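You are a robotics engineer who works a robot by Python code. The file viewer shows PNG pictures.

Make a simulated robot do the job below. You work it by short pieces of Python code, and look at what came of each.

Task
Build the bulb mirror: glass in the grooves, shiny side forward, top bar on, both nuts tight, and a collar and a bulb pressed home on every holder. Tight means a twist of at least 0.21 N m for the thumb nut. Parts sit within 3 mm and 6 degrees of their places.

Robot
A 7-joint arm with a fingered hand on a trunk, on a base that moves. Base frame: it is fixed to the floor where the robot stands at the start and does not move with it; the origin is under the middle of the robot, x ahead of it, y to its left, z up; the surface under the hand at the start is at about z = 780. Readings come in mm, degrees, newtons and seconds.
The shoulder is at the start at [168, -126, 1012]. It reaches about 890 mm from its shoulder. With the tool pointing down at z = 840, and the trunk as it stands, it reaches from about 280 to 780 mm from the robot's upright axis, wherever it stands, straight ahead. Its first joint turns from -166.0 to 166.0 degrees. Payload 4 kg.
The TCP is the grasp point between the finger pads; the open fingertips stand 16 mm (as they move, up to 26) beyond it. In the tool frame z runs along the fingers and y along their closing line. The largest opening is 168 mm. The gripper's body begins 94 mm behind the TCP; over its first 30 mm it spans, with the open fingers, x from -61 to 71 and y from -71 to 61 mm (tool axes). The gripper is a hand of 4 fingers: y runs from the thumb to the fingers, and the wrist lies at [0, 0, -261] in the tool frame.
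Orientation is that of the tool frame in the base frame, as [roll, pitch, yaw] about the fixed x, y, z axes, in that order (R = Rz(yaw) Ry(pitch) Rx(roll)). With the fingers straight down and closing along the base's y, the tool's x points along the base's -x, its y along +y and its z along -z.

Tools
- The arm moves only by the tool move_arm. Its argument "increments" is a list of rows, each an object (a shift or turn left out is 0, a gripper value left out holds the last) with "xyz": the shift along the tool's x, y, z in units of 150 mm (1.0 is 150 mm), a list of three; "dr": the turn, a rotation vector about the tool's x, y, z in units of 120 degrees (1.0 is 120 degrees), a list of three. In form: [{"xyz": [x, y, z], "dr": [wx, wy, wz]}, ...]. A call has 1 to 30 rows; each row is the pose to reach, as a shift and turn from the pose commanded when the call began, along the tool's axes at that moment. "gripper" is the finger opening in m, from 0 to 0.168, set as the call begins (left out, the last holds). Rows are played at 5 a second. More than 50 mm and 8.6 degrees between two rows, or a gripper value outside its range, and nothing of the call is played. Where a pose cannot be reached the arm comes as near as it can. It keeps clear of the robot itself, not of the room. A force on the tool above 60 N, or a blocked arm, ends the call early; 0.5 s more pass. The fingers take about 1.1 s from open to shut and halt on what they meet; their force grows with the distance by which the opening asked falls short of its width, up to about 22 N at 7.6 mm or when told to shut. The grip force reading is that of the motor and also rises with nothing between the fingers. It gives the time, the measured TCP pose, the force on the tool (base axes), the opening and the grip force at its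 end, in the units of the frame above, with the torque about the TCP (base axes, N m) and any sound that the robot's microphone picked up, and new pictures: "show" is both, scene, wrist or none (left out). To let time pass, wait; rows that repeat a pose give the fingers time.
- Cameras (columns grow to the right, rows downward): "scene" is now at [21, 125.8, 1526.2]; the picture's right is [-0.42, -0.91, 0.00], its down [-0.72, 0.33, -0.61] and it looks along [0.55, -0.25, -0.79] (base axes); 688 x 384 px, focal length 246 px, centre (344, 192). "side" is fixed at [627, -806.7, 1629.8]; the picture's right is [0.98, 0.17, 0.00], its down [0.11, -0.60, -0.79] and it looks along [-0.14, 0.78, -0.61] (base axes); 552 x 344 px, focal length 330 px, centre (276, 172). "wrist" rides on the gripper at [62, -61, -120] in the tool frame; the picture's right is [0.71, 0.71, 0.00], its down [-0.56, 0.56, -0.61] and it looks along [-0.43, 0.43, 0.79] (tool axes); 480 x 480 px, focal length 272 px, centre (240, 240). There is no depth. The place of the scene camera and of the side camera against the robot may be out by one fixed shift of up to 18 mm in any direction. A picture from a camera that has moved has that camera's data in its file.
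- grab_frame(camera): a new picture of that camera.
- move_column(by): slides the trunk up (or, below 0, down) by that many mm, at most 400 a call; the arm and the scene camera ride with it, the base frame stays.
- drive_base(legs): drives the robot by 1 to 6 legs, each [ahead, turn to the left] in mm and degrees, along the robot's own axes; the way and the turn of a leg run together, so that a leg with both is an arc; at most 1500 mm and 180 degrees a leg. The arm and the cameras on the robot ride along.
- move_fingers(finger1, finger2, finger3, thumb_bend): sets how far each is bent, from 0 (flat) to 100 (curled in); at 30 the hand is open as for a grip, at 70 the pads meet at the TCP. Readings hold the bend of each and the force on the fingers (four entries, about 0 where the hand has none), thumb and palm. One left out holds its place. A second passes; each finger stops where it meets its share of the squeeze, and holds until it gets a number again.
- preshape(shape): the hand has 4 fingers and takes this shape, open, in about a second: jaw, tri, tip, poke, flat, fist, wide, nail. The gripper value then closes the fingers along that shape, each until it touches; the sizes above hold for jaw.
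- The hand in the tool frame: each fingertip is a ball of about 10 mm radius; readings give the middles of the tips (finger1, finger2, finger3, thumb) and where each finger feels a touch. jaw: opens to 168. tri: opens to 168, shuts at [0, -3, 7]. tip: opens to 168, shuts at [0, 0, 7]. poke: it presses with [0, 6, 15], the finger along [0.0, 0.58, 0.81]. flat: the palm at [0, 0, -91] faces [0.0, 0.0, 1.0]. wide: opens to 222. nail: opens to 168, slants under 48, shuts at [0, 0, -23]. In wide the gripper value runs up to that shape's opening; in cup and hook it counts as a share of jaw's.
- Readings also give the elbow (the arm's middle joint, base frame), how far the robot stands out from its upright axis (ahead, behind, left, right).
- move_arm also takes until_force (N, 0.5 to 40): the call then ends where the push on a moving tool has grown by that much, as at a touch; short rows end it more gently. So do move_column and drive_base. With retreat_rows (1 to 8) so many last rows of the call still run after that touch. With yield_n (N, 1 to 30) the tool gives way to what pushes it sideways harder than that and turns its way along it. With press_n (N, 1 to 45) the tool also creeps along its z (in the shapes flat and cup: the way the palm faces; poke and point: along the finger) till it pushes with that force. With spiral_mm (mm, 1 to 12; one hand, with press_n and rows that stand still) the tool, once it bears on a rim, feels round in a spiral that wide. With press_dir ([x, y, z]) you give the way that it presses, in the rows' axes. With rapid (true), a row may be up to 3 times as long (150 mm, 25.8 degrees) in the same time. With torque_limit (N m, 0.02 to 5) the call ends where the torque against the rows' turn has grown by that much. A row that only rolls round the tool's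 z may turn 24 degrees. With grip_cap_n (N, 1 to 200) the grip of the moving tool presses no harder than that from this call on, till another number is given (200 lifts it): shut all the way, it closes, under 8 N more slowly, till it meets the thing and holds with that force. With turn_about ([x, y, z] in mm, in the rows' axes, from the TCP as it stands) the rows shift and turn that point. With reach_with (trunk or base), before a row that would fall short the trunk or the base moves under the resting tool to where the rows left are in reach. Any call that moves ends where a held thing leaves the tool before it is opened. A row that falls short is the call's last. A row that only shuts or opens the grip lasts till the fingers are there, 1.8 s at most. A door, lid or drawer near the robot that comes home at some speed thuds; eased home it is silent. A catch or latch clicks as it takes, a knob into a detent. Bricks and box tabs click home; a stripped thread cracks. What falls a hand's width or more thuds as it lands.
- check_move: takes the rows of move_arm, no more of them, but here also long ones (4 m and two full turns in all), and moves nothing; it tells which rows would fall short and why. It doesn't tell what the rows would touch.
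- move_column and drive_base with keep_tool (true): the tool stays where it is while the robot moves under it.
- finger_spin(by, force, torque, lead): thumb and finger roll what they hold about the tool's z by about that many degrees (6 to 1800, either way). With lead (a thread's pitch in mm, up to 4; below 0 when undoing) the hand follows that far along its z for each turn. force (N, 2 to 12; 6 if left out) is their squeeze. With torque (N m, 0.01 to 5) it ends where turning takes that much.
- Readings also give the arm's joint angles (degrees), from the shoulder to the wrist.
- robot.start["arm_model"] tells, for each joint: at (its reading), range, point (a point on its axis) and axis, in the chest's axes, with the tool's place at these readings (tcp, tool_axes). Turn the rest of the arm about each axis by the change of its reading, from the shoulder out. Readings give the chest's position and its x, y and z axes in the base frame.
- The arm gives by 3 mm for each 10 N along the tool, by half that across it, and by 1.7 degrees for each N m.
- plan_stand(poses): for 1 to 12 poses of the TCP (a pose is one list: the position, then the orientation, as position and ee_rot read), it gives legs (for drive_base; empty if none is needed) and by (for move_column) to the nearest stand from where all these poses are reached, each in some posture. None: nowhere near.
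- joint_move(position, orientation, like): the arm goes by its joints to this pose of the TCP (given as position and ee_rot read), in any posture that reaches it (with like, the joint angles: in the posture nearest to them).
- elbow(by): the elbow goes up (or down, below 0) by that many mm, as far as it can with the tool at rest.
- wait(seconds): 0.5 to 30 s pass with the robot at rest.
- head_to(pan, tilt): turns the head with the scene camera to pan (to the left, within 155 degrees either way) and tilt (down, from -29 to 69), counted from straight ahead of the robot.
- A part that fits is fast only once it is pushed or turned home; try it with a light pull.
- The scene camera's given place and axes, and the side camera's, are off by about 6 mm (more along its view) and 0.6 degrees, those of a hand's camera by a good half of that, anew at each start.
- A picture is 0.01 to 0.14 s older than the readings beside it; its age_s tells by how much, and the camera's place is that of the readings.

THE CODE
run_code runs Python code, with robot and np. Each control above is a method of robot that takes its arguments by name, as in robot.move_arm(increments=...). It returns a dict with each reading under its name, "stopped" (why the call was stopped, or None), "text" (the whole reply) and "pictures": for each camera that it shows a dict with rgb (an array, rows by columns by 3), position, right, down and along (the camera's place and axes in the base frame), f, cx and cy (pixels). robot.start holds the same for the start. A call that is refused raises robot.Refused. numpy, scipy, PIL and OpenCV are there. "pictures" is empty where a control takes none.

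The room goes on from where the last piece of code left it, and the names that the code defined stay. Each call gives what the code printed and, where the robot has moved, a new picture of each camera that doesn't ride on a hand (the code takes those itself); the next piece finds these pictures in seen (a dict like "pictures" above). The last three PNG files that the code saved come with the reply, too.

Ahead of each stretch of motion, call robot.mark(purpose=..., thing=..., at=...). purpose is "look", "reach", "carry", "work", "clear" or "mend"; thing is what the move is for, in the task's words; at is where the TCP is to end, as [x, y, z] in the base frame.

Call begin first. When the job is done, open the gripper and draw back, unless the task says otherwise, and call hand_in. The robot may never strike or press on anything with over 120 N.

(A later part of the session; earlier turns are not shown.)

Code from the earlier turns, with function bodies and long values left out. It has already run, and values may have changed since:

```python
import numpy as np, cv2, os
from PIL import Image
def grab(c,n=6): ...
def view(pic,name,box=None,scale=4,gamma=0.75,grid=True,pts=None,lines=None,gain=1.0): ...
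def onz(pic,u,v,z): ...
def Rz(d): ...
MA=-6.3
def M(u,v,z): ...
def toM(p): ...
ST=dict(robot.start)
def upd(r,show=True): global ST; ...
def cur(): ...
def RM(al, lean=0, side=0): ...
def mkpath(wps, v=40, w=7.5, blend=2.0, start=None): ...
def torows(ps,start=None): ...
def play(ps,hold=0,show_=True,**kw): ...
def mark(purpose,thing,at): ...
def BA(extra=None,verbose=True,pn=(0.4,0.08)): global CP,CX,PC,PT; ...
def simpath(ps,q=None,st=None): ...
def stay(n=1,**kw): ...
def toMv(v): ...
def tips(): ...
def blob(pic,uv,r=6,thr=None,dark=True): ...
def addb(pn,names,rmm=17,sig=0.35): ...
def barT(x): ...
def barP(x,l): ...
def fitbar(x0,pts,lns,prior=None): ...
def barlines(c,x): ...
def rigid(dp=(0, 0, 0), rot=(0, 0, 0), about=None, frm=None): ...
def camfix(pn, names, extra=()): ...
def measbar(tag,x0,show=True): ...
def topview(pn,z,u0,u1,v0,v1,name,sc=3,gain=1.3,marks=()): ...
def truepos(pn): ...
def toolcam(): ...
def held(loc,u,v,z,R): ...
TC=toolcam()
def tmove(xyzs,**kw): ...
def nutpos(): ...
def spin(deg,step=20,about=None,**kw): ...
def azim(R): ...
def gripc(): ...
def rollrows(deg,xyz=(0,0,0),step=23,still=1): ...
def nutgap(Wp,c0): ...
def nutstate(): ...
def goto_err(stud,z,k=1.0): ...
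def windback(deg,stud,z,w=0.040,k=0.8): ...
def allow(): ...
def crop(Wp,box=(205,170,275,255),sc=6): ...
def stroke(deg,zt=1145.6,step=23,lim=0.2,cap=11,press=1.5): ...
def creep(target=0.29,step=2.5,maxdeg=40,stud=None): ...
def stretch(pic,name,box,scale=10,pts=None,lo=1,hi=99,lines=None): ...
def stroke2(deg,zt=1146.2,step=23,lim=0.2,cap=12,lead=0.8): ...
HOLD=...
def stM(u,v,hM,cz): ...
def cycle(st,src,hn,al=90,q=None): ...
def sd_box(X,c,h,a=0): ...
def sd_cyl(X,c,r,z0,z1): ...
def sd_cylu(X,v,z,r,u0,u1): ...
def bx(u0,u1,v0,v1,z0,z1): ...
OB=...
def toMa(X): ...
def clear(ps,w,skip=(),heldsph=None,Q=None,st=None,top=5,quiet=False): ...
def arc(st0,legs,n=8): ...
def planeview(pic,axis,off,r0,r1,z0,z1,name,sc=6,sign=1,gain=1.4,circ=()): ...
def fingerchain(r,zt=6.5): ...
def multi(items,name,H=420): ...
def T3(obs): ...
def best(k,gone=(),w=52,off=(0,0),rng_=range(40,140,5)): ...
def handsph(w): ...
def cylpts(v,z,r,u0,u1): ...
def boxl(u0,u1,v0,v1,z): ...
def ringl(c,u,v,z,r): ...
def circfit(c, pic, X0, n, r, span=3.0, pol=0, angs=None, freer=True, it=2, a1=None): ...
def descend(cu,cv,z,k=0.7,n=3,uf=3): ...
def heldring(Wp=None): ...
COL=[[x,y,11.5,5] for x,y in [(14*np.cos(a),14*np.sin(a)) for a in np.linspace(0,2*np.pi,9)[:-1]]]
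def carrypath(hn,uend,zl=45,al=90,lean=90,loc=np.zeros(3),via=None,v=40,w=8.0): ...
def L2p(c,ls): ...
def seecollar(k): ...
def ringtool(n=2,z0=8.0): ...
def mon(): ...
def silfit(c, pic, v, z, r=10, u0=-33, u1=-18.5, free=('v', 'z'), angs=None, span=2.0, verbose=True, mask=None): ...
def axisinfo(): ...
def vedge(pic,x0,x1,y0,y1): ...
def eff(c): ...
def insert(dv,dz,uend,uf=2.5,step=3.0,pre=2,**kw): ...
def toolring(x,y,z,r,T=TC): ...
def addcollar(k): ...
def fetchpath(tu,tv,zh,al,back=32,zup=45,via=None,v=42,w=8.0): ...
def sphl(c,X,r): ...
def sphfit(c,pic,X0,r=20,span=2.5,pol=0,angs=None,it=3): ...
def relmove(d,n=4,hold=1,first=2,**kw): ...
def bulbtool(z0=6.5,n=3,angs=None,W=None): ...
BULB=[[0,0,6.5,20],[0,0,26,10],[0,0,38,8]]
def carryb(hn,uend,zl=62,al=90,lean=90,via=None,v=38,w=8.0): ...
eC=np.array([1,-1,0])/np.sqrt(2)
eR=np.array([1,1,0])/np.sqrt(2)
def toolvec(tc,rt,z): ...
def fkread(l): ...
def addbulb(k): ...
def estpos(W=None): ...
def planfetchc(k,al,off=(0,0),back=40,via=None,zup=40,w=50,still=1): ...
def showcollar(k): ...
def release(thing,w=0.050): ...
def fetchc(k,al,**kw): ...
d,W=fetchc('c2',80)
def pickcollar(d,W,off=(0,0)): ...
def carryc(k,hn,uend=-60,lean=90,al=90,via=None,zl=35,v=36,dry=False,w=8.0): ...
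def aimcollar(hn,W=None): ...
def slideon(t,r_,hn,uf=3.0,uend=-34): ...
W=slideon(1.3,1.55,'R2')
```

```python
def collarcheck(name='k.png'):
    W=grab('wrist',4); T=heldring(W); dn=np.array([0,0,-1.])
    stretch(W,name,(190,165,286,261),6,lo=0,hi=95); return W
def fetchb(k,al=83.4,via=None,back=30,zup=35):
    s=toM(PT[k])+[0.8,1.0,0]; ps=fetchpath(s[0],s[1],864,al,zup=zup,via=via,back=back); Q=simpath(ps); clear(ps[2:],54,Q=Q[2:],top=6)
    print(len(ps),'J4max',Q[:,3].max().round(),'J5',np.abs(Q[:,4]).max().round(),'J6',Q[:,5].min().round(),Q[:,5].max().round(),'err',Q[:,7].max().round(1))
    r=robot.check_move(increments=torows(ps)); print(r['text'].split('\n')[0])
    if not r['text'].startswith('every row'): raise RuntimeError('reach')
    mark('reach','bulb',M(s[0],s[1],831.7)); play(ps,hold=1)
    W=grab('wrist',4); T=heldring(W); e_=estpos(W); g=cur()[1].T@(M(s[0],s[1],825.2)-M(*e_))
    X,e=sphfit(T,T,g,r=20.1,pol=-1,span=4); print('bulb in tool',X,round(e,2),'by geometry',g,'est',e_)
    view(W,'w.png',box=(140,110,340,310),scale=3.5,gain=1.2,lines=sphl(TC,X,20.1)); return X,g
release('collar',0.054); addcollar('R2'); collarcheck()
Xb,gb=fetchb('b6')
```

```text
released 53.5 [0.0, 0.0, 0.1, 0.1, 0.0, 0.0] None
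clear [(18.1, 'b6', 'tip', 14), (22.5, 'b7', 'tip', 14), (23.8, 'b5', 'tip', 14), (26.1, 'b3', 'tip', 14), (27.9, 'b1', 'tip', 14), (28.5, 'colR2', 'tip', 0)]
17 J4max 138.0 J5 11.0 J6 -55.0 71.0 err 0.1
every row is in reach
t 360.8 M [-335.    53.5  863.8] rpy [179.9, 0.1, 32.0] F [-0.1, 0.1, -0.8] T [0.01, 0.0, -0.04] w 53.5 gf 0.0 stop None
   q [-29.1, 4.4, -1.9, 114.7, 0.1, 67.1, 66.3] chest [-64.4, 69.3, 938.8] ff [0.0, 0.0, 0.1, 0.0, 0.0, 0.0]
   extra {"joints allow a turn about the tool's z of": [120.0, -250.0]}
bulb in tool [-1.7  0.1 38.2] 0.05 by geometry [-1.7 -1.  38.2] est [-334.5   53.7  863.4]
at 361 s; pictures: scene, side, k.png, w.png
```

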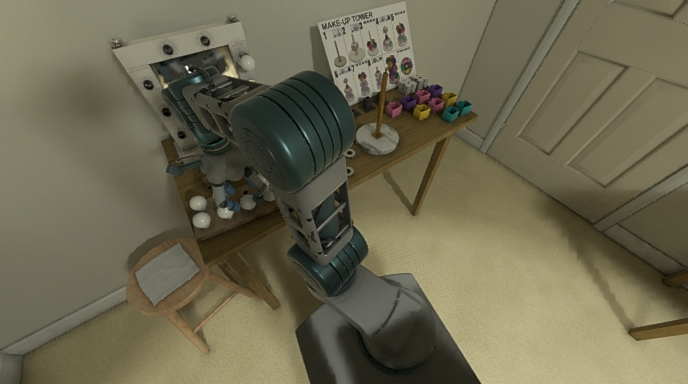

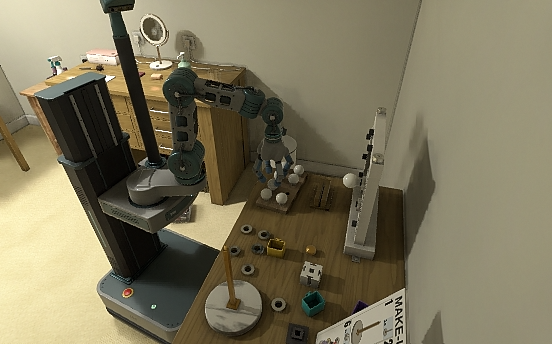

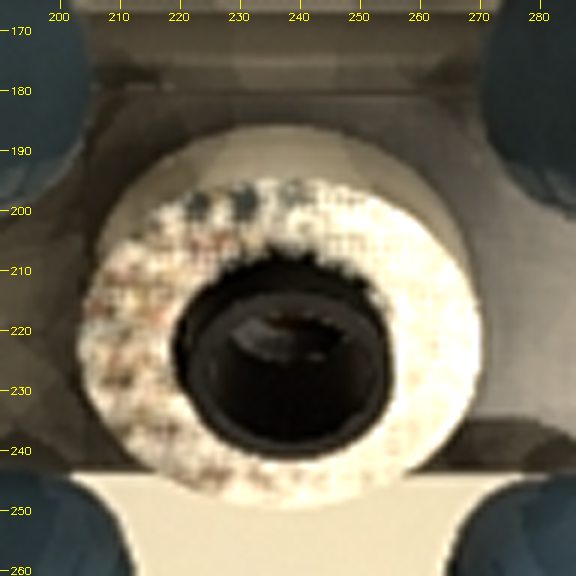

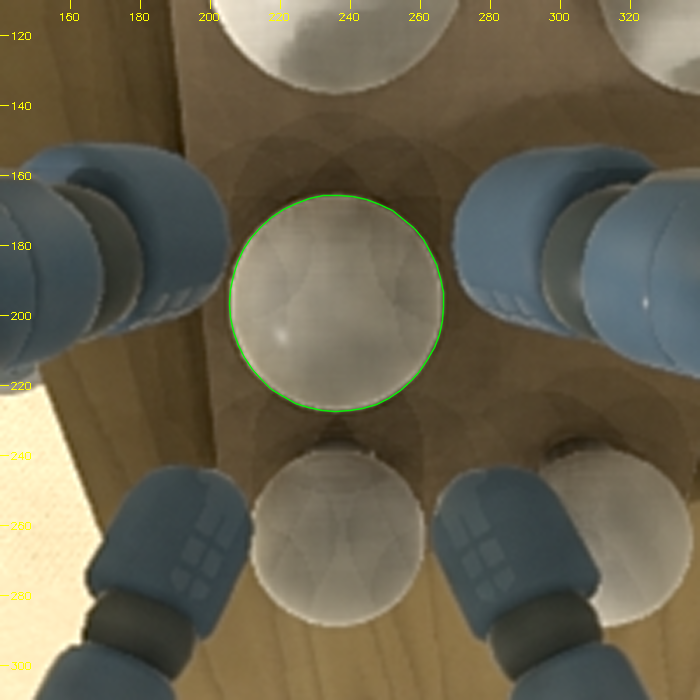

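```python
ANG4=list(range(-20,21,4))+list(range(70,111,4))+list(range(160,201,4))+list(range(250,291,4))
def pickbulb(Xb):
    relmove(cur()[1]@(Xb-np.array([-0.2,0.5,6.0])),n=4,hold=0)
    W,X0,e=bulbtool(); print('before',X0,round(e,2))
    if np.hypot(X0[0],X0[1])>3.5 or abs(X0[2]-6)>2.2: raise RuntimeError('off')
    stay(3,gripper=0.0,grip_cap_n=8)
    if gripc() is None or min(ST['finger forces'][i] for i in (0,1,2,4))<3: upd(robot.wait(seconds=0.5))
    W,X,e=bulbtool(angs=ANG4); print('after',X,round(e,2)); return X0,X
def carrybulb(k,hn,uend=-88,lean=90,al=90,via=None,zl=62,dry=False,v=38,w=8.0):
    OB.pop(k,None)
    p,R=cur(); hv,hz=HOLD[hn]; Re=RM(al,lean); pe=M(uend+44,hv,hz)-Re[:,2]*44
    wps=[(p+[0,0,18],R,9),(p+[0,0,zl],R,25)]+(via or [])+[(pe-Re[:,2]*25,Re,v,w),(pe,Re,14)]
    ps=mkpath(wps,v=v,w=w,blend=2.0); Q=simpath(ps); clear(ps[3:],36,Q=Q[3:],heldsph=BULB,skip=('h'+hn,'col'+hn),top=6)
    print(len(ps),'J4max',Q[:,3].max().round(),'J5',np.abs(Q[:,4]).max().round(),'J6',Q[:,5].min().round(),Q[:,5].max().round(),'err',Q[:,7].max().round(1))
    r=robot.check_move(increments=torows(ps)); print(r['text'].split('\n')[0])
    if dry or not r['text'].startswith('every row'): return ps
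    mark('carry','bulb',M(-67,hv,hz)); play(ps,hold=1); return ps
def aimbulb(hn):
    W=grab('wrist',8); T=heldring(W); e_=estpos(W); p,R=cur(); hv,hz=HOLD[hn]; g=R.T@(M(-34,hv,hz)-M(*e_)); dn=np.array([0,0,-1.])
    Xs,r_,e=circfit(T,T,np.array([0,0,44.]),dn,6.5,pol=0,span=2.5,angs=range(-50,51,4),freer=False,it=3)
    Xh,r_,e2=circfit(T,T,g,dn,7.7,pol=-1,span=2.0,angs=range(-80,81,4),freer=False,it=3)
    print('est',e_,'stem t,r',round(Xs@eC,2),round(Xs@eR,2),round(e,2),'holder t,r,z',round(Xh@eC,2),round(Xh@eR,2),round(g[2],1),round(e2,2),'by geometry',round(g@eC,2),round(g@eR,2),'-> move',round((Xh-Xs)@eC,2),round((Xh-Xs)@eR,2),'touch',ST.get('touch'))
    stretch(W,'a.png',(212,160,264,204),13,lo=0,hi=100,lines=toolring(*Xh,7.7)+toolring(*Xs,6.5)); stretch(W,'b.png',(212,160,264,204),13,lo=0,hi=100)
    Image.fromarray(np.concatenate([np.array(Image.open('a.png')),np.array(Image.open('b.png'))],1)).save('c.png'); import os; os.remove('a.png'); os.remove('b.png')
    return g,W
X0,X1=pickbulb(Xb)
ps=carrybulb('b6','R2')
if not ST['stopped']: g,W=aimbulb('R2')
```

```text
t 362.1 M [-337.6   52.1  833.8] rpy [179.9, 0.0, 32.1] F [-0.1, -0.1, 0.2] T [0.0, 0.0, 0.01] w 53.5 gf 0.0 stop None
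   q [-29.1, 4.5, -0.2, 119.4, 0.1, 60.6, 66.2] chest [-64.3, 69.3, 938.8] ff [0.0, 0.1, 0.0, 0.0, 0.1, 0.1]
   extra {"joints allow a turn about the tool's z of": [120.0, -250.0]}
before [0.5 1.  6.9] 0.05
t 363.6 M [-337.7   52.6  833.6] rpy [179.9, 0.0, 32.1] F [-0.4, 0.2, 0.4] T [0.0, -0.02, 0.02] w 34.8 gf 8.7 stop None
   q [-29.2, 4.5, -0.2, 119.5, 0.1, 60.6, 66.3] chest [-64.3, 69.3, 938.8] ff [6.0, 7.4, 7.0, 0.0, 8.2, 0.0]
   extra {'mean force': [-0.02, 0.01, 0.12], 'touch': [[20.5, 0.0, 7.6], [-0.1, 21.0, 7.7], [-18.6, -0.6, 6.6], [0.6, -19.1, 6.8]], "joints allow a turn about the tool's z of": [120.0, -250.0]}
after [0.6 1.6 6.3] 0.06
clear [(23.5, 'postR', 'held', 15), (29.0, 'b1', 'held', 3), (31.3, 'tray', 'held', 0), (32.3, 'b7', 'tip', 0), (32.4, 'b5', 'tip', 0), (36.3, 'bulbR1', 'tip', 15)]
19 J4max 146.0 J5 11.0 J6 -59.0 70.0 err 0.1
every row is in reach
t 368.1 M [ -87.3 -122.8  958.8] rpy [89.9, -45.1, 83.4] F [0.9, 0.5, 1.1] T [0.0, -0.02, 0.01] w 34.5 gf 5.9 stop None
   q [-0.1, -3.8, 13.9, 135.3, -10.9, -58.8, 35.8] chest [-64.3, 69.3, 938.8] ff [7.4, 7.4, 6.5, 0.0, 7.4, 0.1]
   extra {'touch': [[21.7, 0.6, 7.2], [0.1, 20.5, 7.5], [-19.3, -0.1, 6.7], [0.3, -19.6, 6.4]], "joints allow a turn about the tool's z of": [170.0, -240.0]}
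est [ -87.4 -122.6  959.3] stem t,r -0.04 1.36 0.08 holder t,r,z 0.26 1.49 53.4 0.29 by geometry -0.11 1.43 -> move 0.3 0.14 touch [[21.7, 0.6, 7.2], [0.1, 20.5, 7.5], [-19.3, -0.1, 6.7], [0.3, -19.6, 6.4]]
at 368 s; pictures: scene, side, c.png
```

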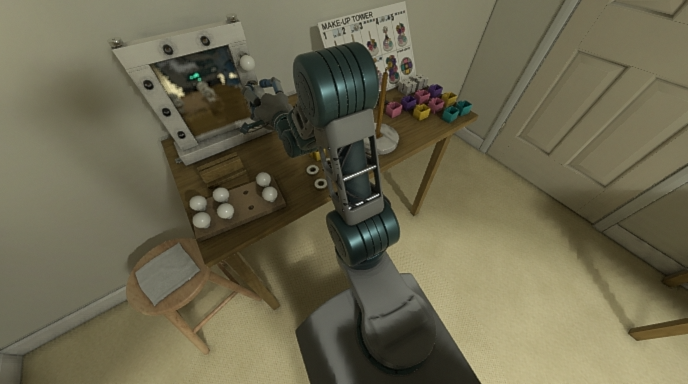

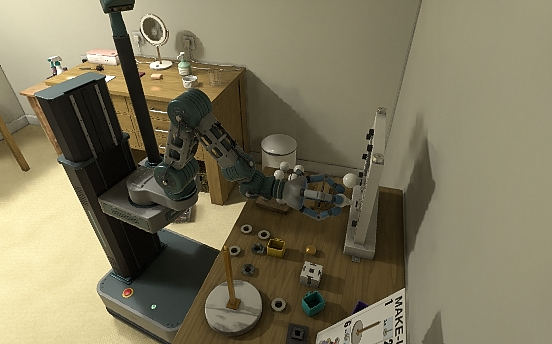

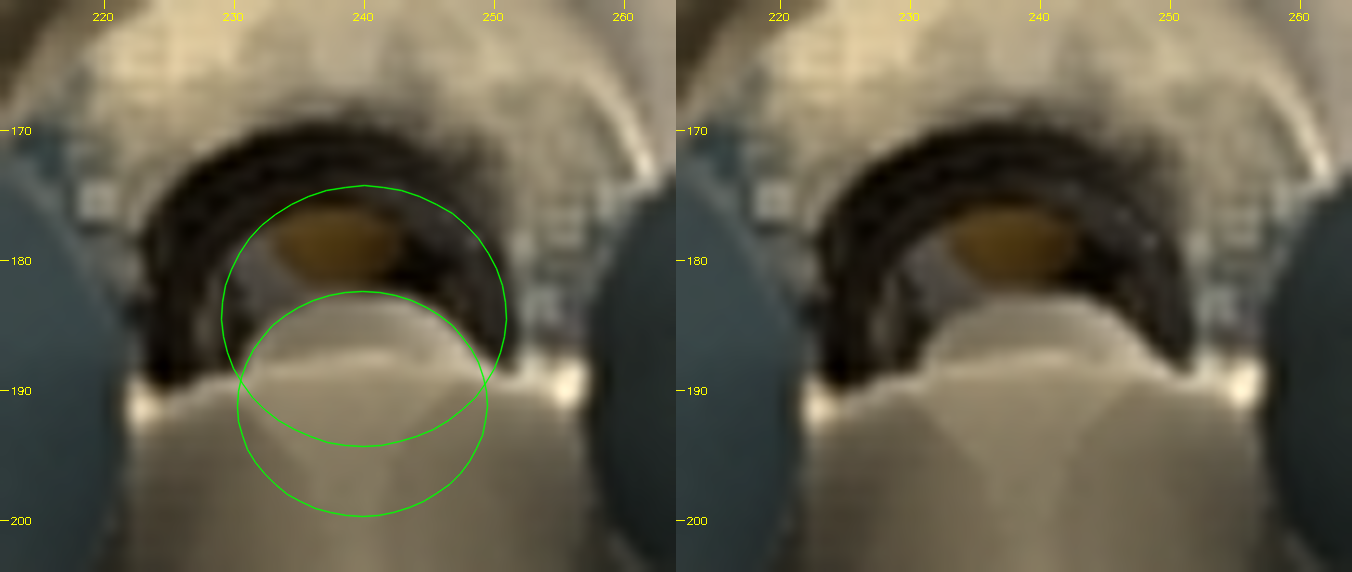

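```python
def pushbulb(t,r_,hn,uf=5,uend=-61):
    mark('work','bulb',M(-67,*HOLD[hn])); d=toMv(toolvec(t,r_,0))
    insert(d[1],d[2],uend,uf=uf,step=4.0)
    W=grab('wrist',4); print('est',estpos(W),'heard',ST.get('heard')); stretch(W,'a.png',(195,150,285,270),6,lo=0,hi=100); return W
W=pushbulb(0,-1.2,'R2')
```

```text
t 370.2 M [ -68.9 -122.7  958.2] rpy [89.6, -45.0, 83.6] F [-1.4, 1.0, 0.2] T [0.0, -0.04, 0.05] w 35.3 gf 7.0 stop stopped in row 8: the force on the tool changed by as much as was asked; the commanded pose now lies on the row's line, as far along as the tool got
   q [-0.8, -3.2, 17.2, 130.6, -10.5, -57.6, 36.2] chest [-64.6, 69.3, 938.8] ff [6.7, 7.3, 5.7, 0.0, 5.8, 0.0]
   extra {'touch': [[20.6, -0.2, 7.2], [-0.3, 20.7, 6.4], [-18.7, 0.0, 7.2], [0.4, -18.8, 7.1]], "joints allow a turn about the tool's z of": [160.0, -240.0], 'heard': 'snap', 'stopped in row 8': "the force on the tool changed by as much as was asked; the commanded pose now lies on the row's line, as far along as the tool got"}
est [ -68.5 -123.2  957.8] heard snap
at 370 s; pictures: scene, side, a.png
```

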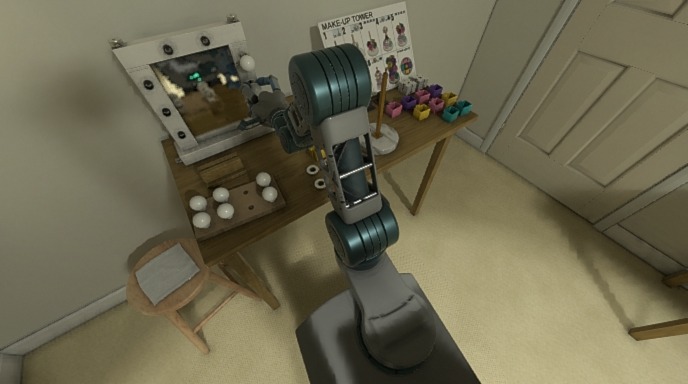

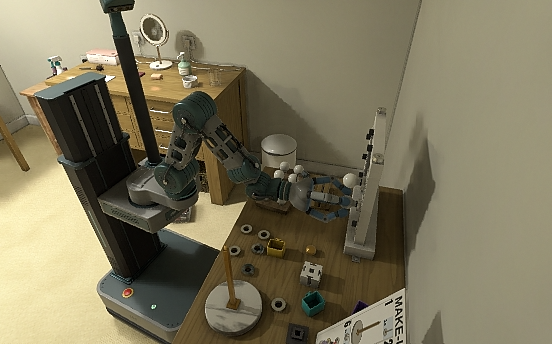

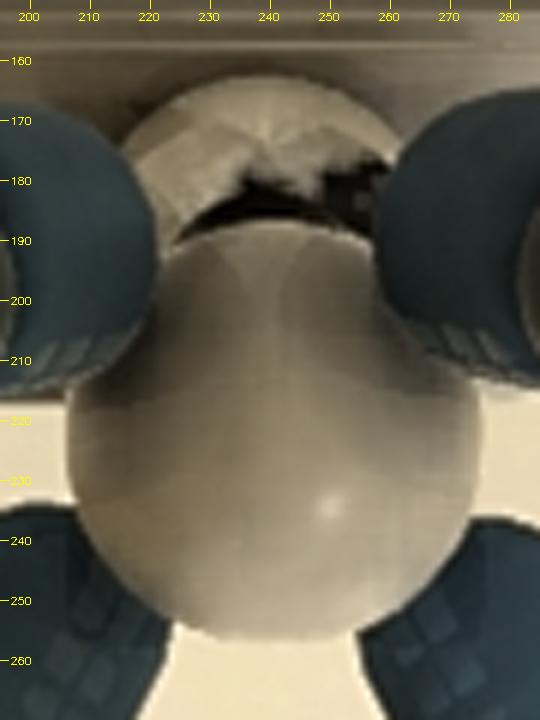

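```python
release('bulb'); addbulb('R2')
d,W=fetchc('c4',85)
```

```text
released 50.3 [0.1, 0.1, 0.0, 0.1, 0.1, 0.1] None
clear [(12.8, 'table', 'tip', 14), (19.6, 'c3', 'tip', 14), (28.1, 'bulbR2', 'tip', 0), (28.5, 'c5', 'tip', 14), (46.9, 'c6', 'tip', 14), (51.0, 'ycup', 'tip', 9)]
18 J4max 146.0 J5 11.0 J6 -58.0 62.0 err 0.1
every row is in reach
t 375.2 M [-367.2 -157.6  811.6] rpy [179.9, -0.1, 33.7] F [0.7, 0.7, -0.2] T [0.02, 0.03, 0.03] w 50.1 gf 0.0 stop None
   q [-0.1, 1.2, -7.1, 131.5, -0.1, 55.4, 39.1] chest [-64.4, 69.3, 938.8] ff [0.0, 0.0, 0.1, 0.1, 0.0, 0.1]
   extra {"joints allow a turn about the tool's z of": [150.0, -230.0]}
c4 seen [-366.6 -155.6  791.7] 10.44 0.09 [-366.6 -155.6  791.7] 19.03 0.1 planned [-367.4 -156.7  789.6]
rel [ 1.1 -0.1] est [-367.4 -156.7  810.9]
at 375 s; pictures: scene, side, w.png
```

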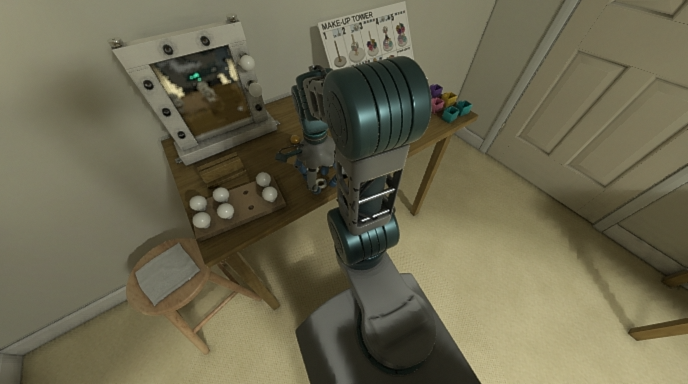

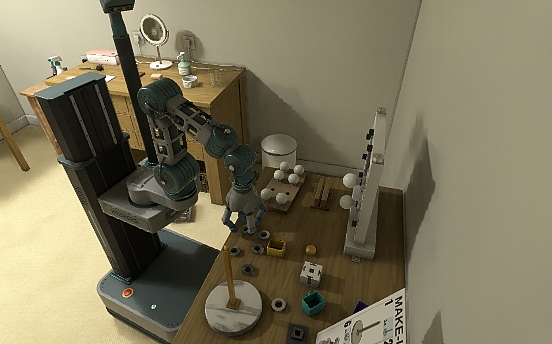

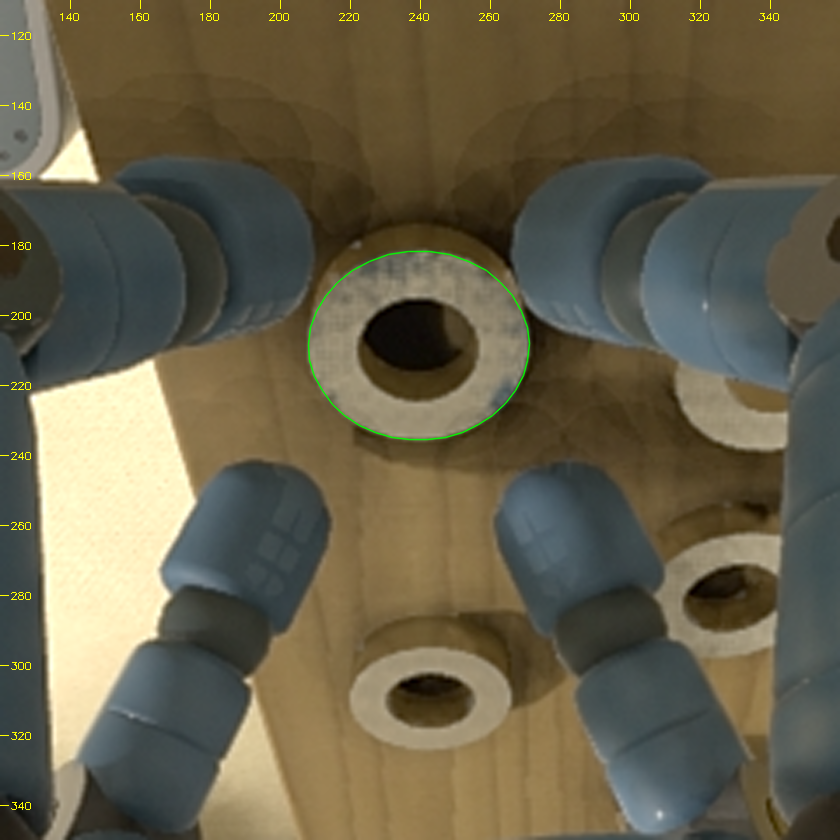

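```python
def pickcollar(d,W,off=(0,0),cap=6,pr=8):
    p,R=cur(); z0=estpos(W)[2]
    dd=Rz(MA)@np.array([d[0]+off[0],d[1]+off[1],0])+R@eC*0.6; dd[2]=0
    n=4; play([(p+dd*min(1,(i+1)/2)+[0,0,(794.5-z0)*(i+1)/n],R) for i in range(n)],until_force=8)
    if estpos()[2]>800.5: raise RuntimeError('stopped high')
    stay(4,gripper=0.0,grip_cap_n=cap,press_n=pr)
    W=mon(); view(W,'w.png',box=(170,150,310,290),scale=5,gain=1.3)
pickcollar(d,W)
ps=carryc('c4','R3',zl=50,v=30,w=6.5,dry=True)
with np.printoptions(precision=0,suppress=True,linewidth=150):
    for (p,R),q in zip(ps,simpath(ps)): print(toM(p),q)
```

```text
t 376.3 M [-367.1 -156.6  797.3] rpy [179.9, -0.1, 33.7] F [0.5, -0.5, 8.3] T [0.06, 0.21, 0.0] w 50.4 gf 0.1 stop None
   q [-0.2, 1.2, -5.1, 132.7, 0.0, 52.3, 39.1] chest [-64.8, 69.3, 939.0] ff [0.0, 0.0, 3.9, 0.1, 4.1, 0.0]
   extra {'touch': [None, None, [-36.0, -0.6, 18.0], [-0.9, -36.3, 18.3]], "joints allow a turn about the tool's z of": [150.0, -230.0]}
t 377.6 M [-367.6 -156.8  797.2] rpy [179.9, 0.0, 33.6] F [-1.9, -0.2, 6.0] T [-0.01, 0.04, 0.0] w 33.7 gf 6.1 stop None
   q [-0.3, 1.2, -5.2, 132.7, 0.1, 52.4, 39.1] chest [-64.7, 69.3, 938.7] ff [4.0, 5.8, 5.7, 0.0, 7.5, 0.0]
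   extra {'mean force': [-1.42, 0.35, 7.84], 'touch': [[19.0, -0.5, 7.2], [-0.3, 21.6, 9.5], [-20.2, 0.1, 9.7], [-0.4, -20.7, 11.3]], "joints allow a turn about the tool's z of": [150.0, -230.0]}
377.6 [-0.93  2.28  8.  ] 10.68 [0.55 0.78 4.96] [0.67 0.66 4.72] [4.0, 5.8, 5.7, 0.0, 7.5, 0.0] [[19.0, -0.5, 7.2], [-0.3, 21.6, 9.5], [-20.2, 0.1, 9.7], [-0.4, -20.7, 11.3]] 33.7
clear [(24.1, 'yhook', 'finger', 11), (25.0, 'postR', 'tip', 18), (27.6, 'ycup', 'finger', 11), (29.1, 'bulbR2', 'finger', 18), (29.9, 'gold', 'finger', 15), (31.4, 'fbase', 'tip', 18)]
22 J4max 146.0 J5 7.0 J6 -72.0 61.0 err 0.1
every row is in reach
[-368. -157.  799.] [ -0.   1.  -6. 133.   0.  53.  39.   0.]
[-368. -157.  805.] [ -0.   1.  -6. 132.   0.  54.  39.   0.]
[-368. -157.  819.] [ -0.   1.  -8. 130.   0.  57.  39.   0.]
[-365. -157.  837.] [ -0.   1. -10. 129.  -0.  61.  39.   0.]
[-355. -155.  848.] [ -0.   1. -12. 128.  -1.  59.  40.   0.]
[-336. -153.  851.] [ -1.   2. -14. 130.  -3.  54.  41.   0.]
[-317. -151.  853.] [ -1.   2. -16. 132.  -4.  47.  41.   0.]
[-298. -148.  856.] [ -1.   2. -17. 135.  -4.  39.  41.   0.]
[-278. -146.  858.] [ -1.   2. -17. 138.  -5.  31.  42.   0.]
[-259. -144.  860.] [ -1.   2. -17. 140.  -6.  22.  41.   0.]
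[-240. -141.  863.] [ -1.   1. -16. 143.  -6.  12.  41.   0.]
[-220. -139.  865.] [ -1.   1. -14. 145.  -6.   1.  41.   0.]
[-201. -137.  868.] [  5. -13. -10. 146.  -1. -10.  45.   0.]
[-182. -134.  870.] [  9. -22.  -4. 146.   3. -22.  49.   0.]
[-162. -132.  872.] [  9. -22.   2. 146.   4. -34.  50.   0.]
[-143. -130.  875.] [  8. -21.   9. 144.   5. -46.  50.   0.]
[-124. -127.  877.] [  7. -20.  17. 142.   6. -57.  51.   0.]
[-105. -125.  879.] [  6. -19.  24. 138.   6. -67.  51.   0.]
[ -87. -123.  881.] [  6. -18.  30. 133.   7. -72.  51.   0.]
[ -73. -123.  881.] [  6. -18.  32. 130.   7. -72.  51.   0.]
[ -64. -123.  881.] [  6. -19.  33. 127.   6. -70.  51.   0.]
[ -60. -123.  881.] [  6. -19.  34. 126.   6. -70.  51.   0.]
at 378 s; pictures: scene, side, w.png
```

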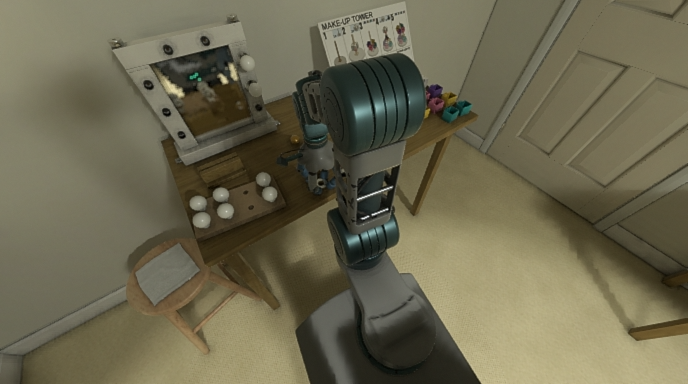

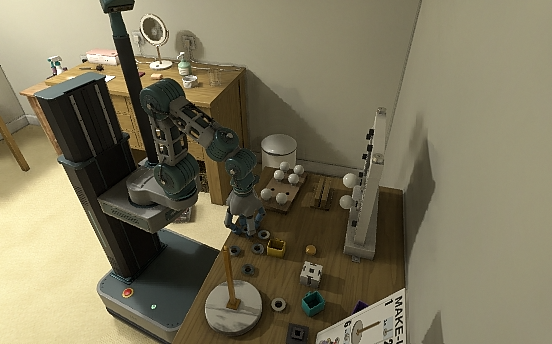

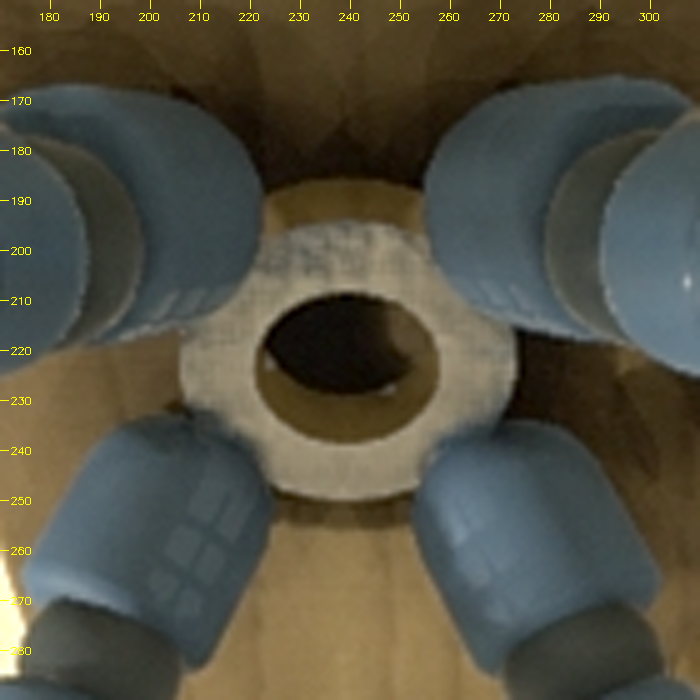

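```python
ps=carryc('c4','R3',zl=50,v=32,w=6.5,via=[(M(-175,-132,880),RM(88,47),32,6.5)])
if not ST['stopped']: mv=aimcollar('R3')
```

```text
clear [(25.0, 'postR', 'tip', 18), (29.1, 'bulbR2', 'finger', 18), (30.3, 'gold', 'finger', 15), (31.4, 'fbase', 'tip', 18), (34.1, 'yhook', 'tip', 5), (37.2, 'c3', 'tip', 0)]
22 J4max 141.0 J5 15.0 J6 -72.0 61.0 err 0.1
every row is in reach
t 382.4 M [ -59.9 -121.1  878.2] rpy [90.2, -45.0, 83.6] F [0.3, 0.3, -0.2] T [0.0, -0.02, -0.04] w 32.9 gf 3.2 stop None
   q [2.7, -7.7, 34.5, 126.5, -15.0, -70.3, 30.9] chest [-64.4, 69.3, 938.8] ff [1.9, 2.8, 2.0, 0.1, 2.8, 0.0]
   extra {'touch': [[19.2, -0.4, 9.3], [0.2, 18.3, 8.1], [-18.3, -0.2, 8.9], [0.1, -17.9, 8.6]], "joints allow a turn about the tool's z of": [180.0, -250.0]}
est [ -59.1 -121.2  877.9] collar t,r -0.36 1.0 0.02 holder t,r,z -3.06 1.53 25.1 0.02 by geometry -1.88 3.23 -> move -2.7 0.53 touch [[19.2, -0.4, 9.3], [0.2, 18.3, 8.1], [-18.3, -0.2, 8.9], [0.1, -17.9, 8.6]]
at 382 s; pictures: scene, side, c.png
```

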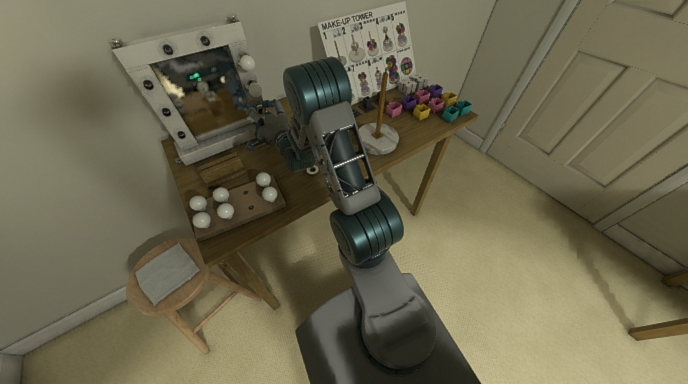

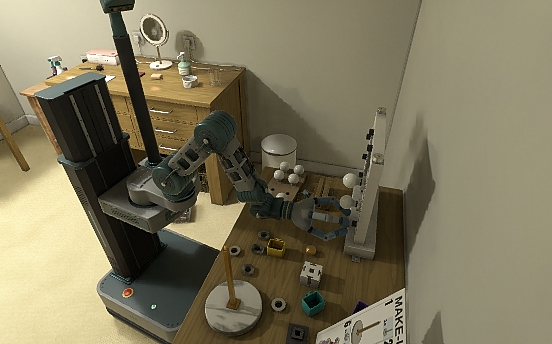

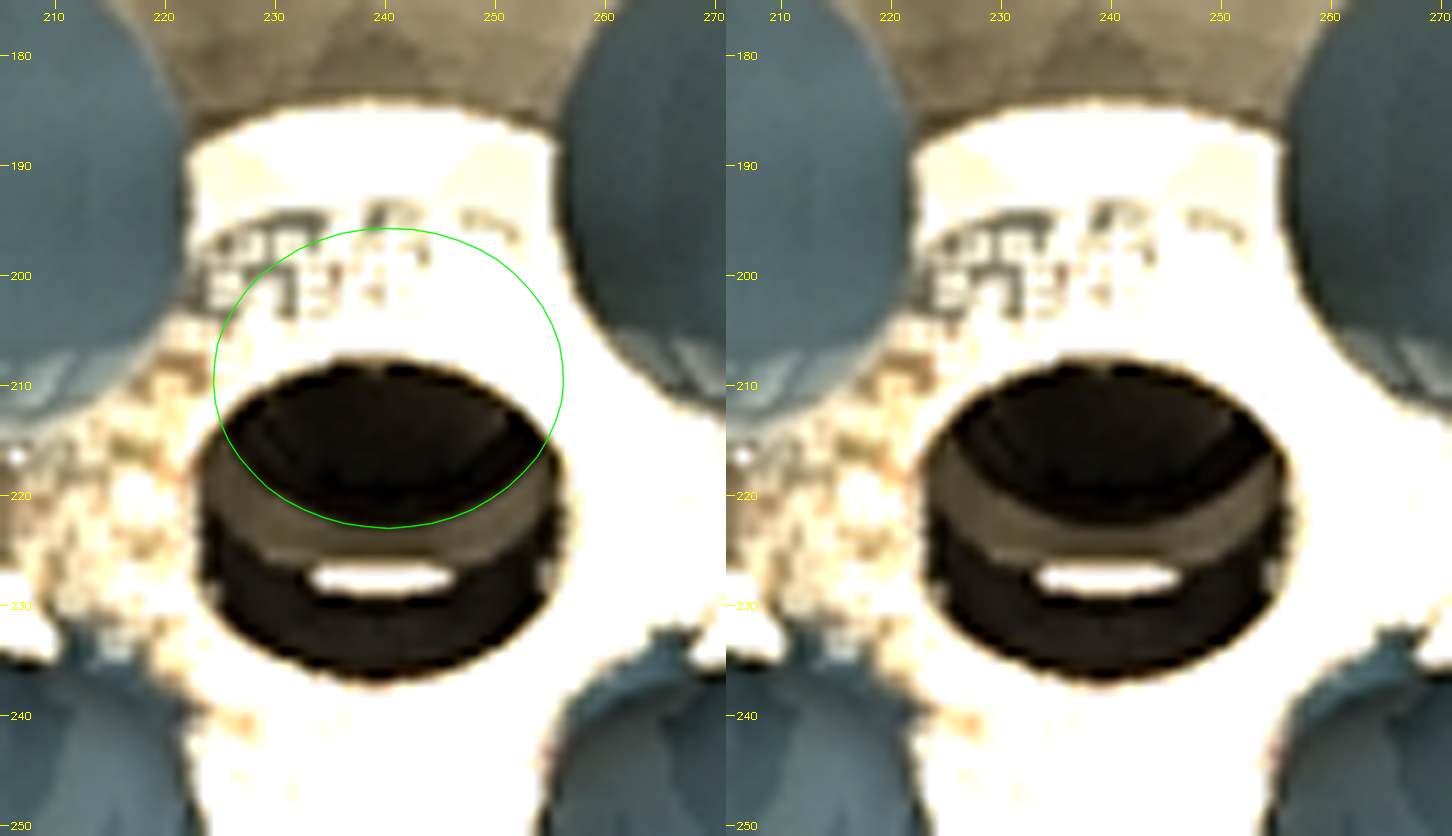

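```python
W=slideon(-1.9,0.7,'R3',uf=3.5)
```

```text
t 384.8 M [ -37.8 -123.5  879.5] rpy [90.2, -45.0, 83.6] F [-1.8, 0.0, 0.2] T [0.05, 0.0, 0.04] w 32.8 gf 2.6 stop stopped in row 9: the force on the tool changed by as much as was asked; the commanded pose now lies on the row's line, as far along as the tool got
   q [1.3, -5.8, 36.4, 121.4, -14.3, -67.0, 31.8] chest [-64.5, 69.3, 938.8] ff [2.3, 3.1, 1.9, 0.0, 3.0, 0.0]
   extra {'touch': [[18.5, -0.3, 8.1], [0.1, 18.9, 8.2], [-17.1, 0.9, 7.8], [0.6, -18.3, 9.8]], "joints allow a turn about the tool's z of": [170.0, -240.0], 'stopped in row 9': "the force on the tool changed by as much as was asked; the commanded pose now lies on the row's line, as far along as the tool got"}
est [ -37.7 -122.9  879.2]
at 385 s; pictures: scene, side, a.png
```

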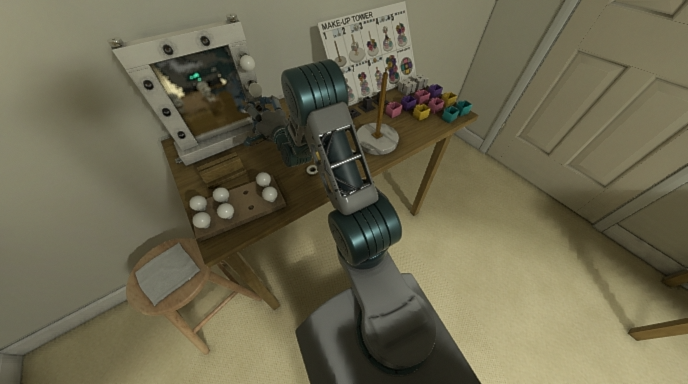

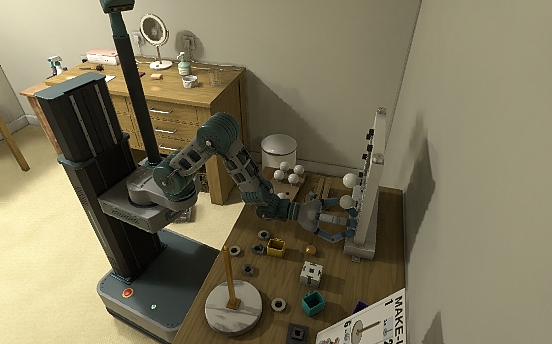

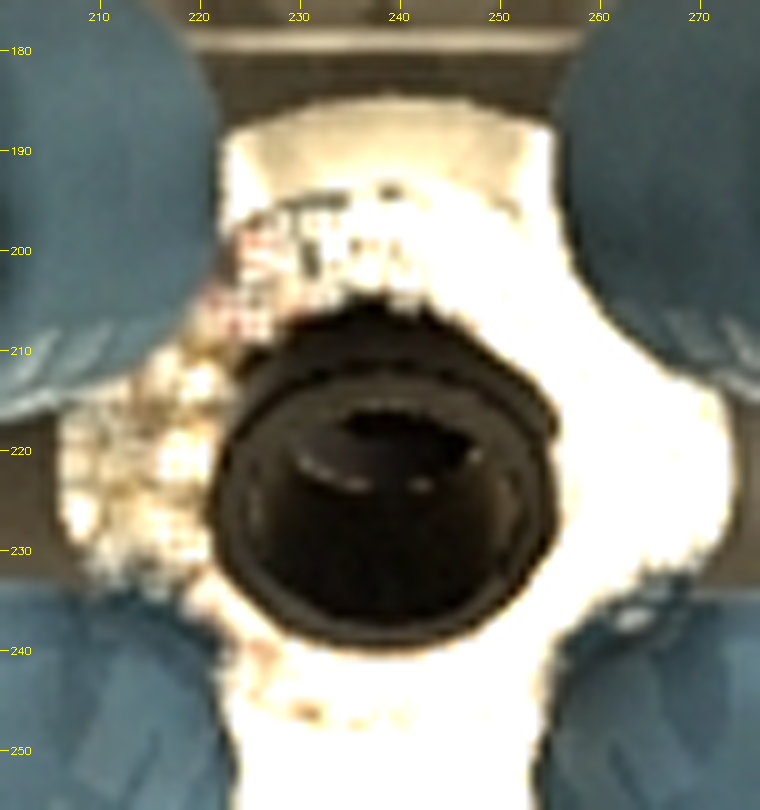

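```python
def pathok(ps,w,skip=(),held_=None,frm=2,minc=9):
    Q=simpath(ps); res=clear(ps[frm:],w,Q=Q[frm:],skip=skip,heldsph=held_,top=6)
    print(len(ps),'J4max',Q[:,3].max().round(),'J5',np.abs(Q[:,4]).max().round(),'J6',Q[:,5].min().round(),Q[:,5].max().round(),'err',Q[:,7].max().round(1))
    pp_=ps if len(ps)<=30 else [ps[int(round(i))] for i in np.linspace(0,len(ps)-1,30)]
    r=robot.check_move(increments=torows(pp_)); print(r['text'].split('\n')[0])
    if not r['text'].startswith('every row'): print(r['text']); raise RuntimeError('reach')
    if res[0][0]<minc: raise RuntimeError('tight')
def fetchb(k,al=83.4,via=None,back=30,zup=35):
    s=toM(PT[k])+[0.8,1.0,0]; ps=fetchpath(s[0],s[1],864,al,zup=zup,via=via,back=back); pathok(ps,54)
    mark('reach','bulb',M(s[0],s[1],831.7)); play(ps,hold=1)
    W=grab('wrist',4); T=heldring(W); e_=estpos(W); g=cur()[1].T@(M(s[0],s[1],825.2)-M(*e_))
    X,e=sphfit(T,T,g,r=20.1,pol=-1,span=4); print('bulb in tool',X,round(e,2),'by geometry',g,'est',e_)
    view(W,'w.png',box=(140,110,340,310),scale=3.5,gain=1.2,lines=sphl(TC,X,20.1)); return X,g
release('collar',0.054); addcollar('R3'); collarcheck()
Xb,gb=fetchb('b1',via=[(M(-150,-90,900),RM(87,52),42,8)])
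```

```text
released 54.5 [0.0, 0.0, 0.0, 0.1, 0.0, 0.0] None
clear [(18.0, 'b1', 'tip', 14), (23.4, 'b5', 'tip', 14), (26.0, 'bulbR2', 'tip', 1), (26.8, 'colR3', 'tip', 0), (28.7, 'gold', 'finger', 0), (28.9, 'hR3', 'tip', 0)]
17 J4max 137.0 J5 15.0 J6 -69.0 72.0 err 0.1
every row is in reach
t 389.6 M [-286.7  -12.8  861.9] rpy [-179.9, -0.4, 32.2] F [-0.5, -0.5, -0.3] T [-0.01, 0.01, 0.03] w 54.7 gf 0.1 stop None
   q [-20.1, 4.2, 5.3, 106.7, -0.5, 67.7, 58.0] chest [-64.3, 69.3, 938.8] ff [0.1, 0.0, 0.1, 0.0, 0.0, 0.1]
   extra {"joints allow a turn about the tool's z of": [120.0, -240.0]}
bulb in tool [ 0.1  3.4 36.8] 0.06 by geometry [ 0.2  2.1 36.3] est [-285.8  -12.4  861.5]
at 390 s; pictures: scene, side, k.png, w.png
```

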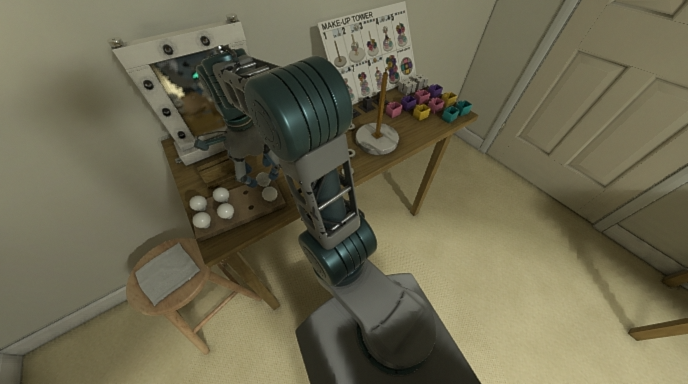

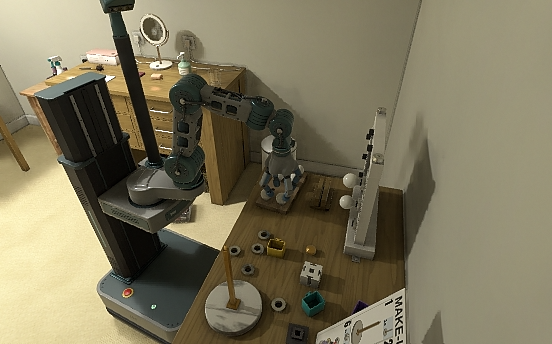

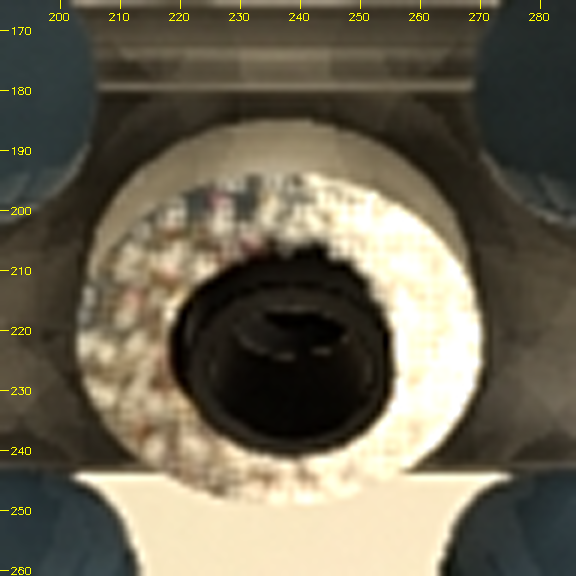

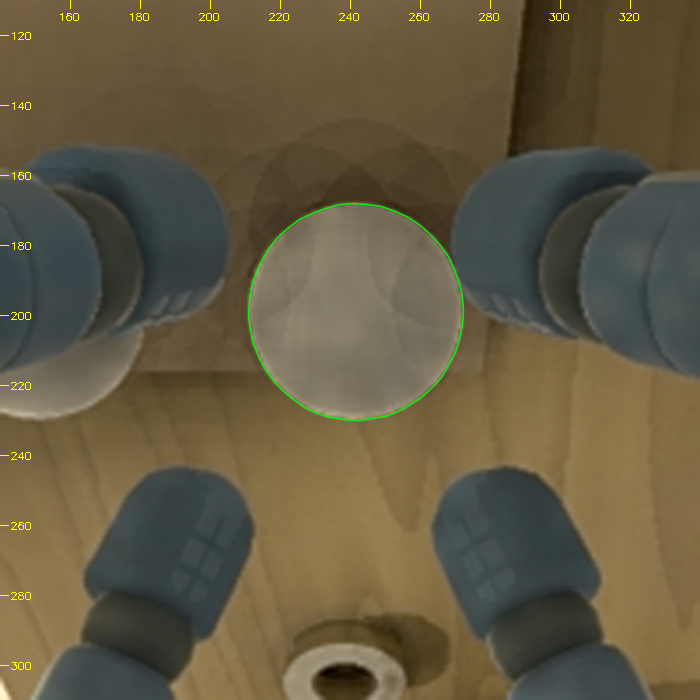

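```python
def carrybulb(k,hn,uend=-88,lean=90,al=90,via=None,zl=62,dry=False,v=38,w=8.0,pre=22,minc=9):
    OB.pop(k,None)
    p,R=cur(); hv,hz=HOLD[hn]; Re=RM(al,lean); pe=M(uend+44,hv,hz)-Re[:,2]*44
    wps=[(p+[0,0,18],R,9),(p+[0,0,zl],R,25)]+(via or [])+[(pe-Re[:,2]*pre,Re,v,w),(pe,Re,12)]
    ps=mkpath(wps,v=v,w=w,blend=2.0); pathok(ps,36,skip=('h'+hn,'col'+hn),held_=BULB,frm=3,minc=minc)
    if dry: return ps
    mark('carry','bulb',M(-67,hv,hz)); play(ps,hold=1); return ps
def aimbulb(hn):
    W=grab('wrist',8); T=heldring(W); e_=estpos(W); p,R=cur(); hv,hz=HOLD[hn]; g=R.T@(M(-34,hv,hz)-M(*e_)); dn=np.array([0,0,-1.])
    t=ST.get('touch'); zs=44+(np.mean([x[2] for x in t])-6.7 if t and all(t) else 0)
    Xs,r_,e=circfit(T,T,np.array([0,0,zs]),dn,6.5,pol=0,span=2.5,angs=range(-50,51,4),freer=False,it=3)
    print('est',e_,'stem t,r,z',round(Xs@eC,2),round(Xs@eR,2),round(zs,1),round(e,2),'holder by geometry',round(g@eC,2),round(g@eR,2),round(g[2],1),'touch',t)
    stretch(W,'a.png',(212,160,264,204),13,lo=0,hi=100,lines=toolring(*Xs,6.5)); stretch(W,'b.png',(212,160,264,204),13,lo=0,hi=60)
    Image.fromarray(np.concatenate([np.array(Image.open('a.png')),np.array(Image.open('b.png'))],1)).save('c.png'); import os; os.remove('a.png'); os.remove('b.png')
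    return g,Xs,W
def bore(x,y,g,Xs):
    X=onz(TC,x,y,g[2]); t=X@eC-7.7+0.3-Xs@eC; r_=X@eR-Xs@eR; print('move',round(t,2),round(r_,2),'geometry',round((g-Xs)@eC,2),round((g-Xs)@eR,2)); return t,r_
X0,X1=pickbulb(Xb)
ps=carrybulb('b1','R3',pre=14,via=[(M(-170,-85,895),RM(87,50),38,8)])
if not ST['stopped']: g,Xs,W=aimbulb('R3')
```

```text
t 390.8 M [-282.9  -17.   832.4] rpy [-179.9, -0.4, 32.2] F [0.0, -0.5, -0.5] T [-0.02, -0.02, -0.01] w 54.7 gf 0.0 stop None
   q [-19.8, 4.3, 7.8, 109.9, -0.5, 62.0, 57.5] chest [-64.3, 69.3, 938.8] ff [0.0, 0.0, 0.0, 0.1, 0.1, 0.0]
   extra {"joints allow a turn about the tool's z of": [120.0, -240.0]}
before [-0.1 -0.8  6.7] 0.06
t 392.3 M [-282.8  -16.9  832.5] rpy [-180.0, -0.4, 32.2] F [0.0, 0.1, 0.1] T [0.01, 0.04, 0.02] w 36.6 gf 5.3 stop None
   q [-19.8, 4.3, 7.8, 110.0, -0.5, 62.0, 57.5] chest [-64.4, 69.3, 938.8] ff [3.9, 5.4, 4.7, 0.0, 5.4, 0.0]
   extra {'mean force': [-0.34, 0.02, 0.37], 'touch': [[19.9, 0.4, 6.9], [-0.1, 19.4, 7.3], [-19.5, -0.2, 7.1], [-0.2, -19.5, 6.2]], "joints allow a turn about the tool's z of": [120.0, -240.0]}
after [0.  0.6 6.5] 0.05
clear [(23.5, 'postR', 'held', 15), (27.2, 'tray', 'held', 0), (29.0, 'gold', 'finger', 14), (30.4, 'b5', 'tip', 0), (35.7, 'bulbR2', 'tip', 15), (39.4, 'yhook', 'body', 14)]
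19 J4max 143.0 J5 16.0 J6 -74.0 70.0 err 0.1
every row is in reach
t 396.6 M [ -89.5 -122.6  880.5] rpy [90.7, -45.1, 83.4] F [-0.9, 0.0, 0.1] T [0.0, 0.01, 0.01] w 37.2 gf 5.5 stop None
   q [5.1, -10.6, 31.0, 133.4, -15.9, -73.4, 29.8] chest [-64.4, 69.3, 938.8] ff [4.8, 5.1, 4.7, 0.1, 5.4, 0.0]
   extra {'touch': [[21.3, -0.3, 7.9], [0.0, 20.2, 7.2], [-18.5, 0.0, 6.9], [-0.3, -20.0, 7.5]], "joints allow a turn about the tool's z of": [200.0, -270.0]}
est [ -88.4 -122.   879.9] stem t,r,z 0.64 0.05 44.7 0.1 holder by geometry -1.26 1.69 54.4 touch [[21.3, -0.3, 7.9], [0.0, 20.2, 7.2], [-18.5, 0.0, 6.9], [-0.3, -20.0, 7.5]]
at 397 s; pictures: scene, side, c.png
```

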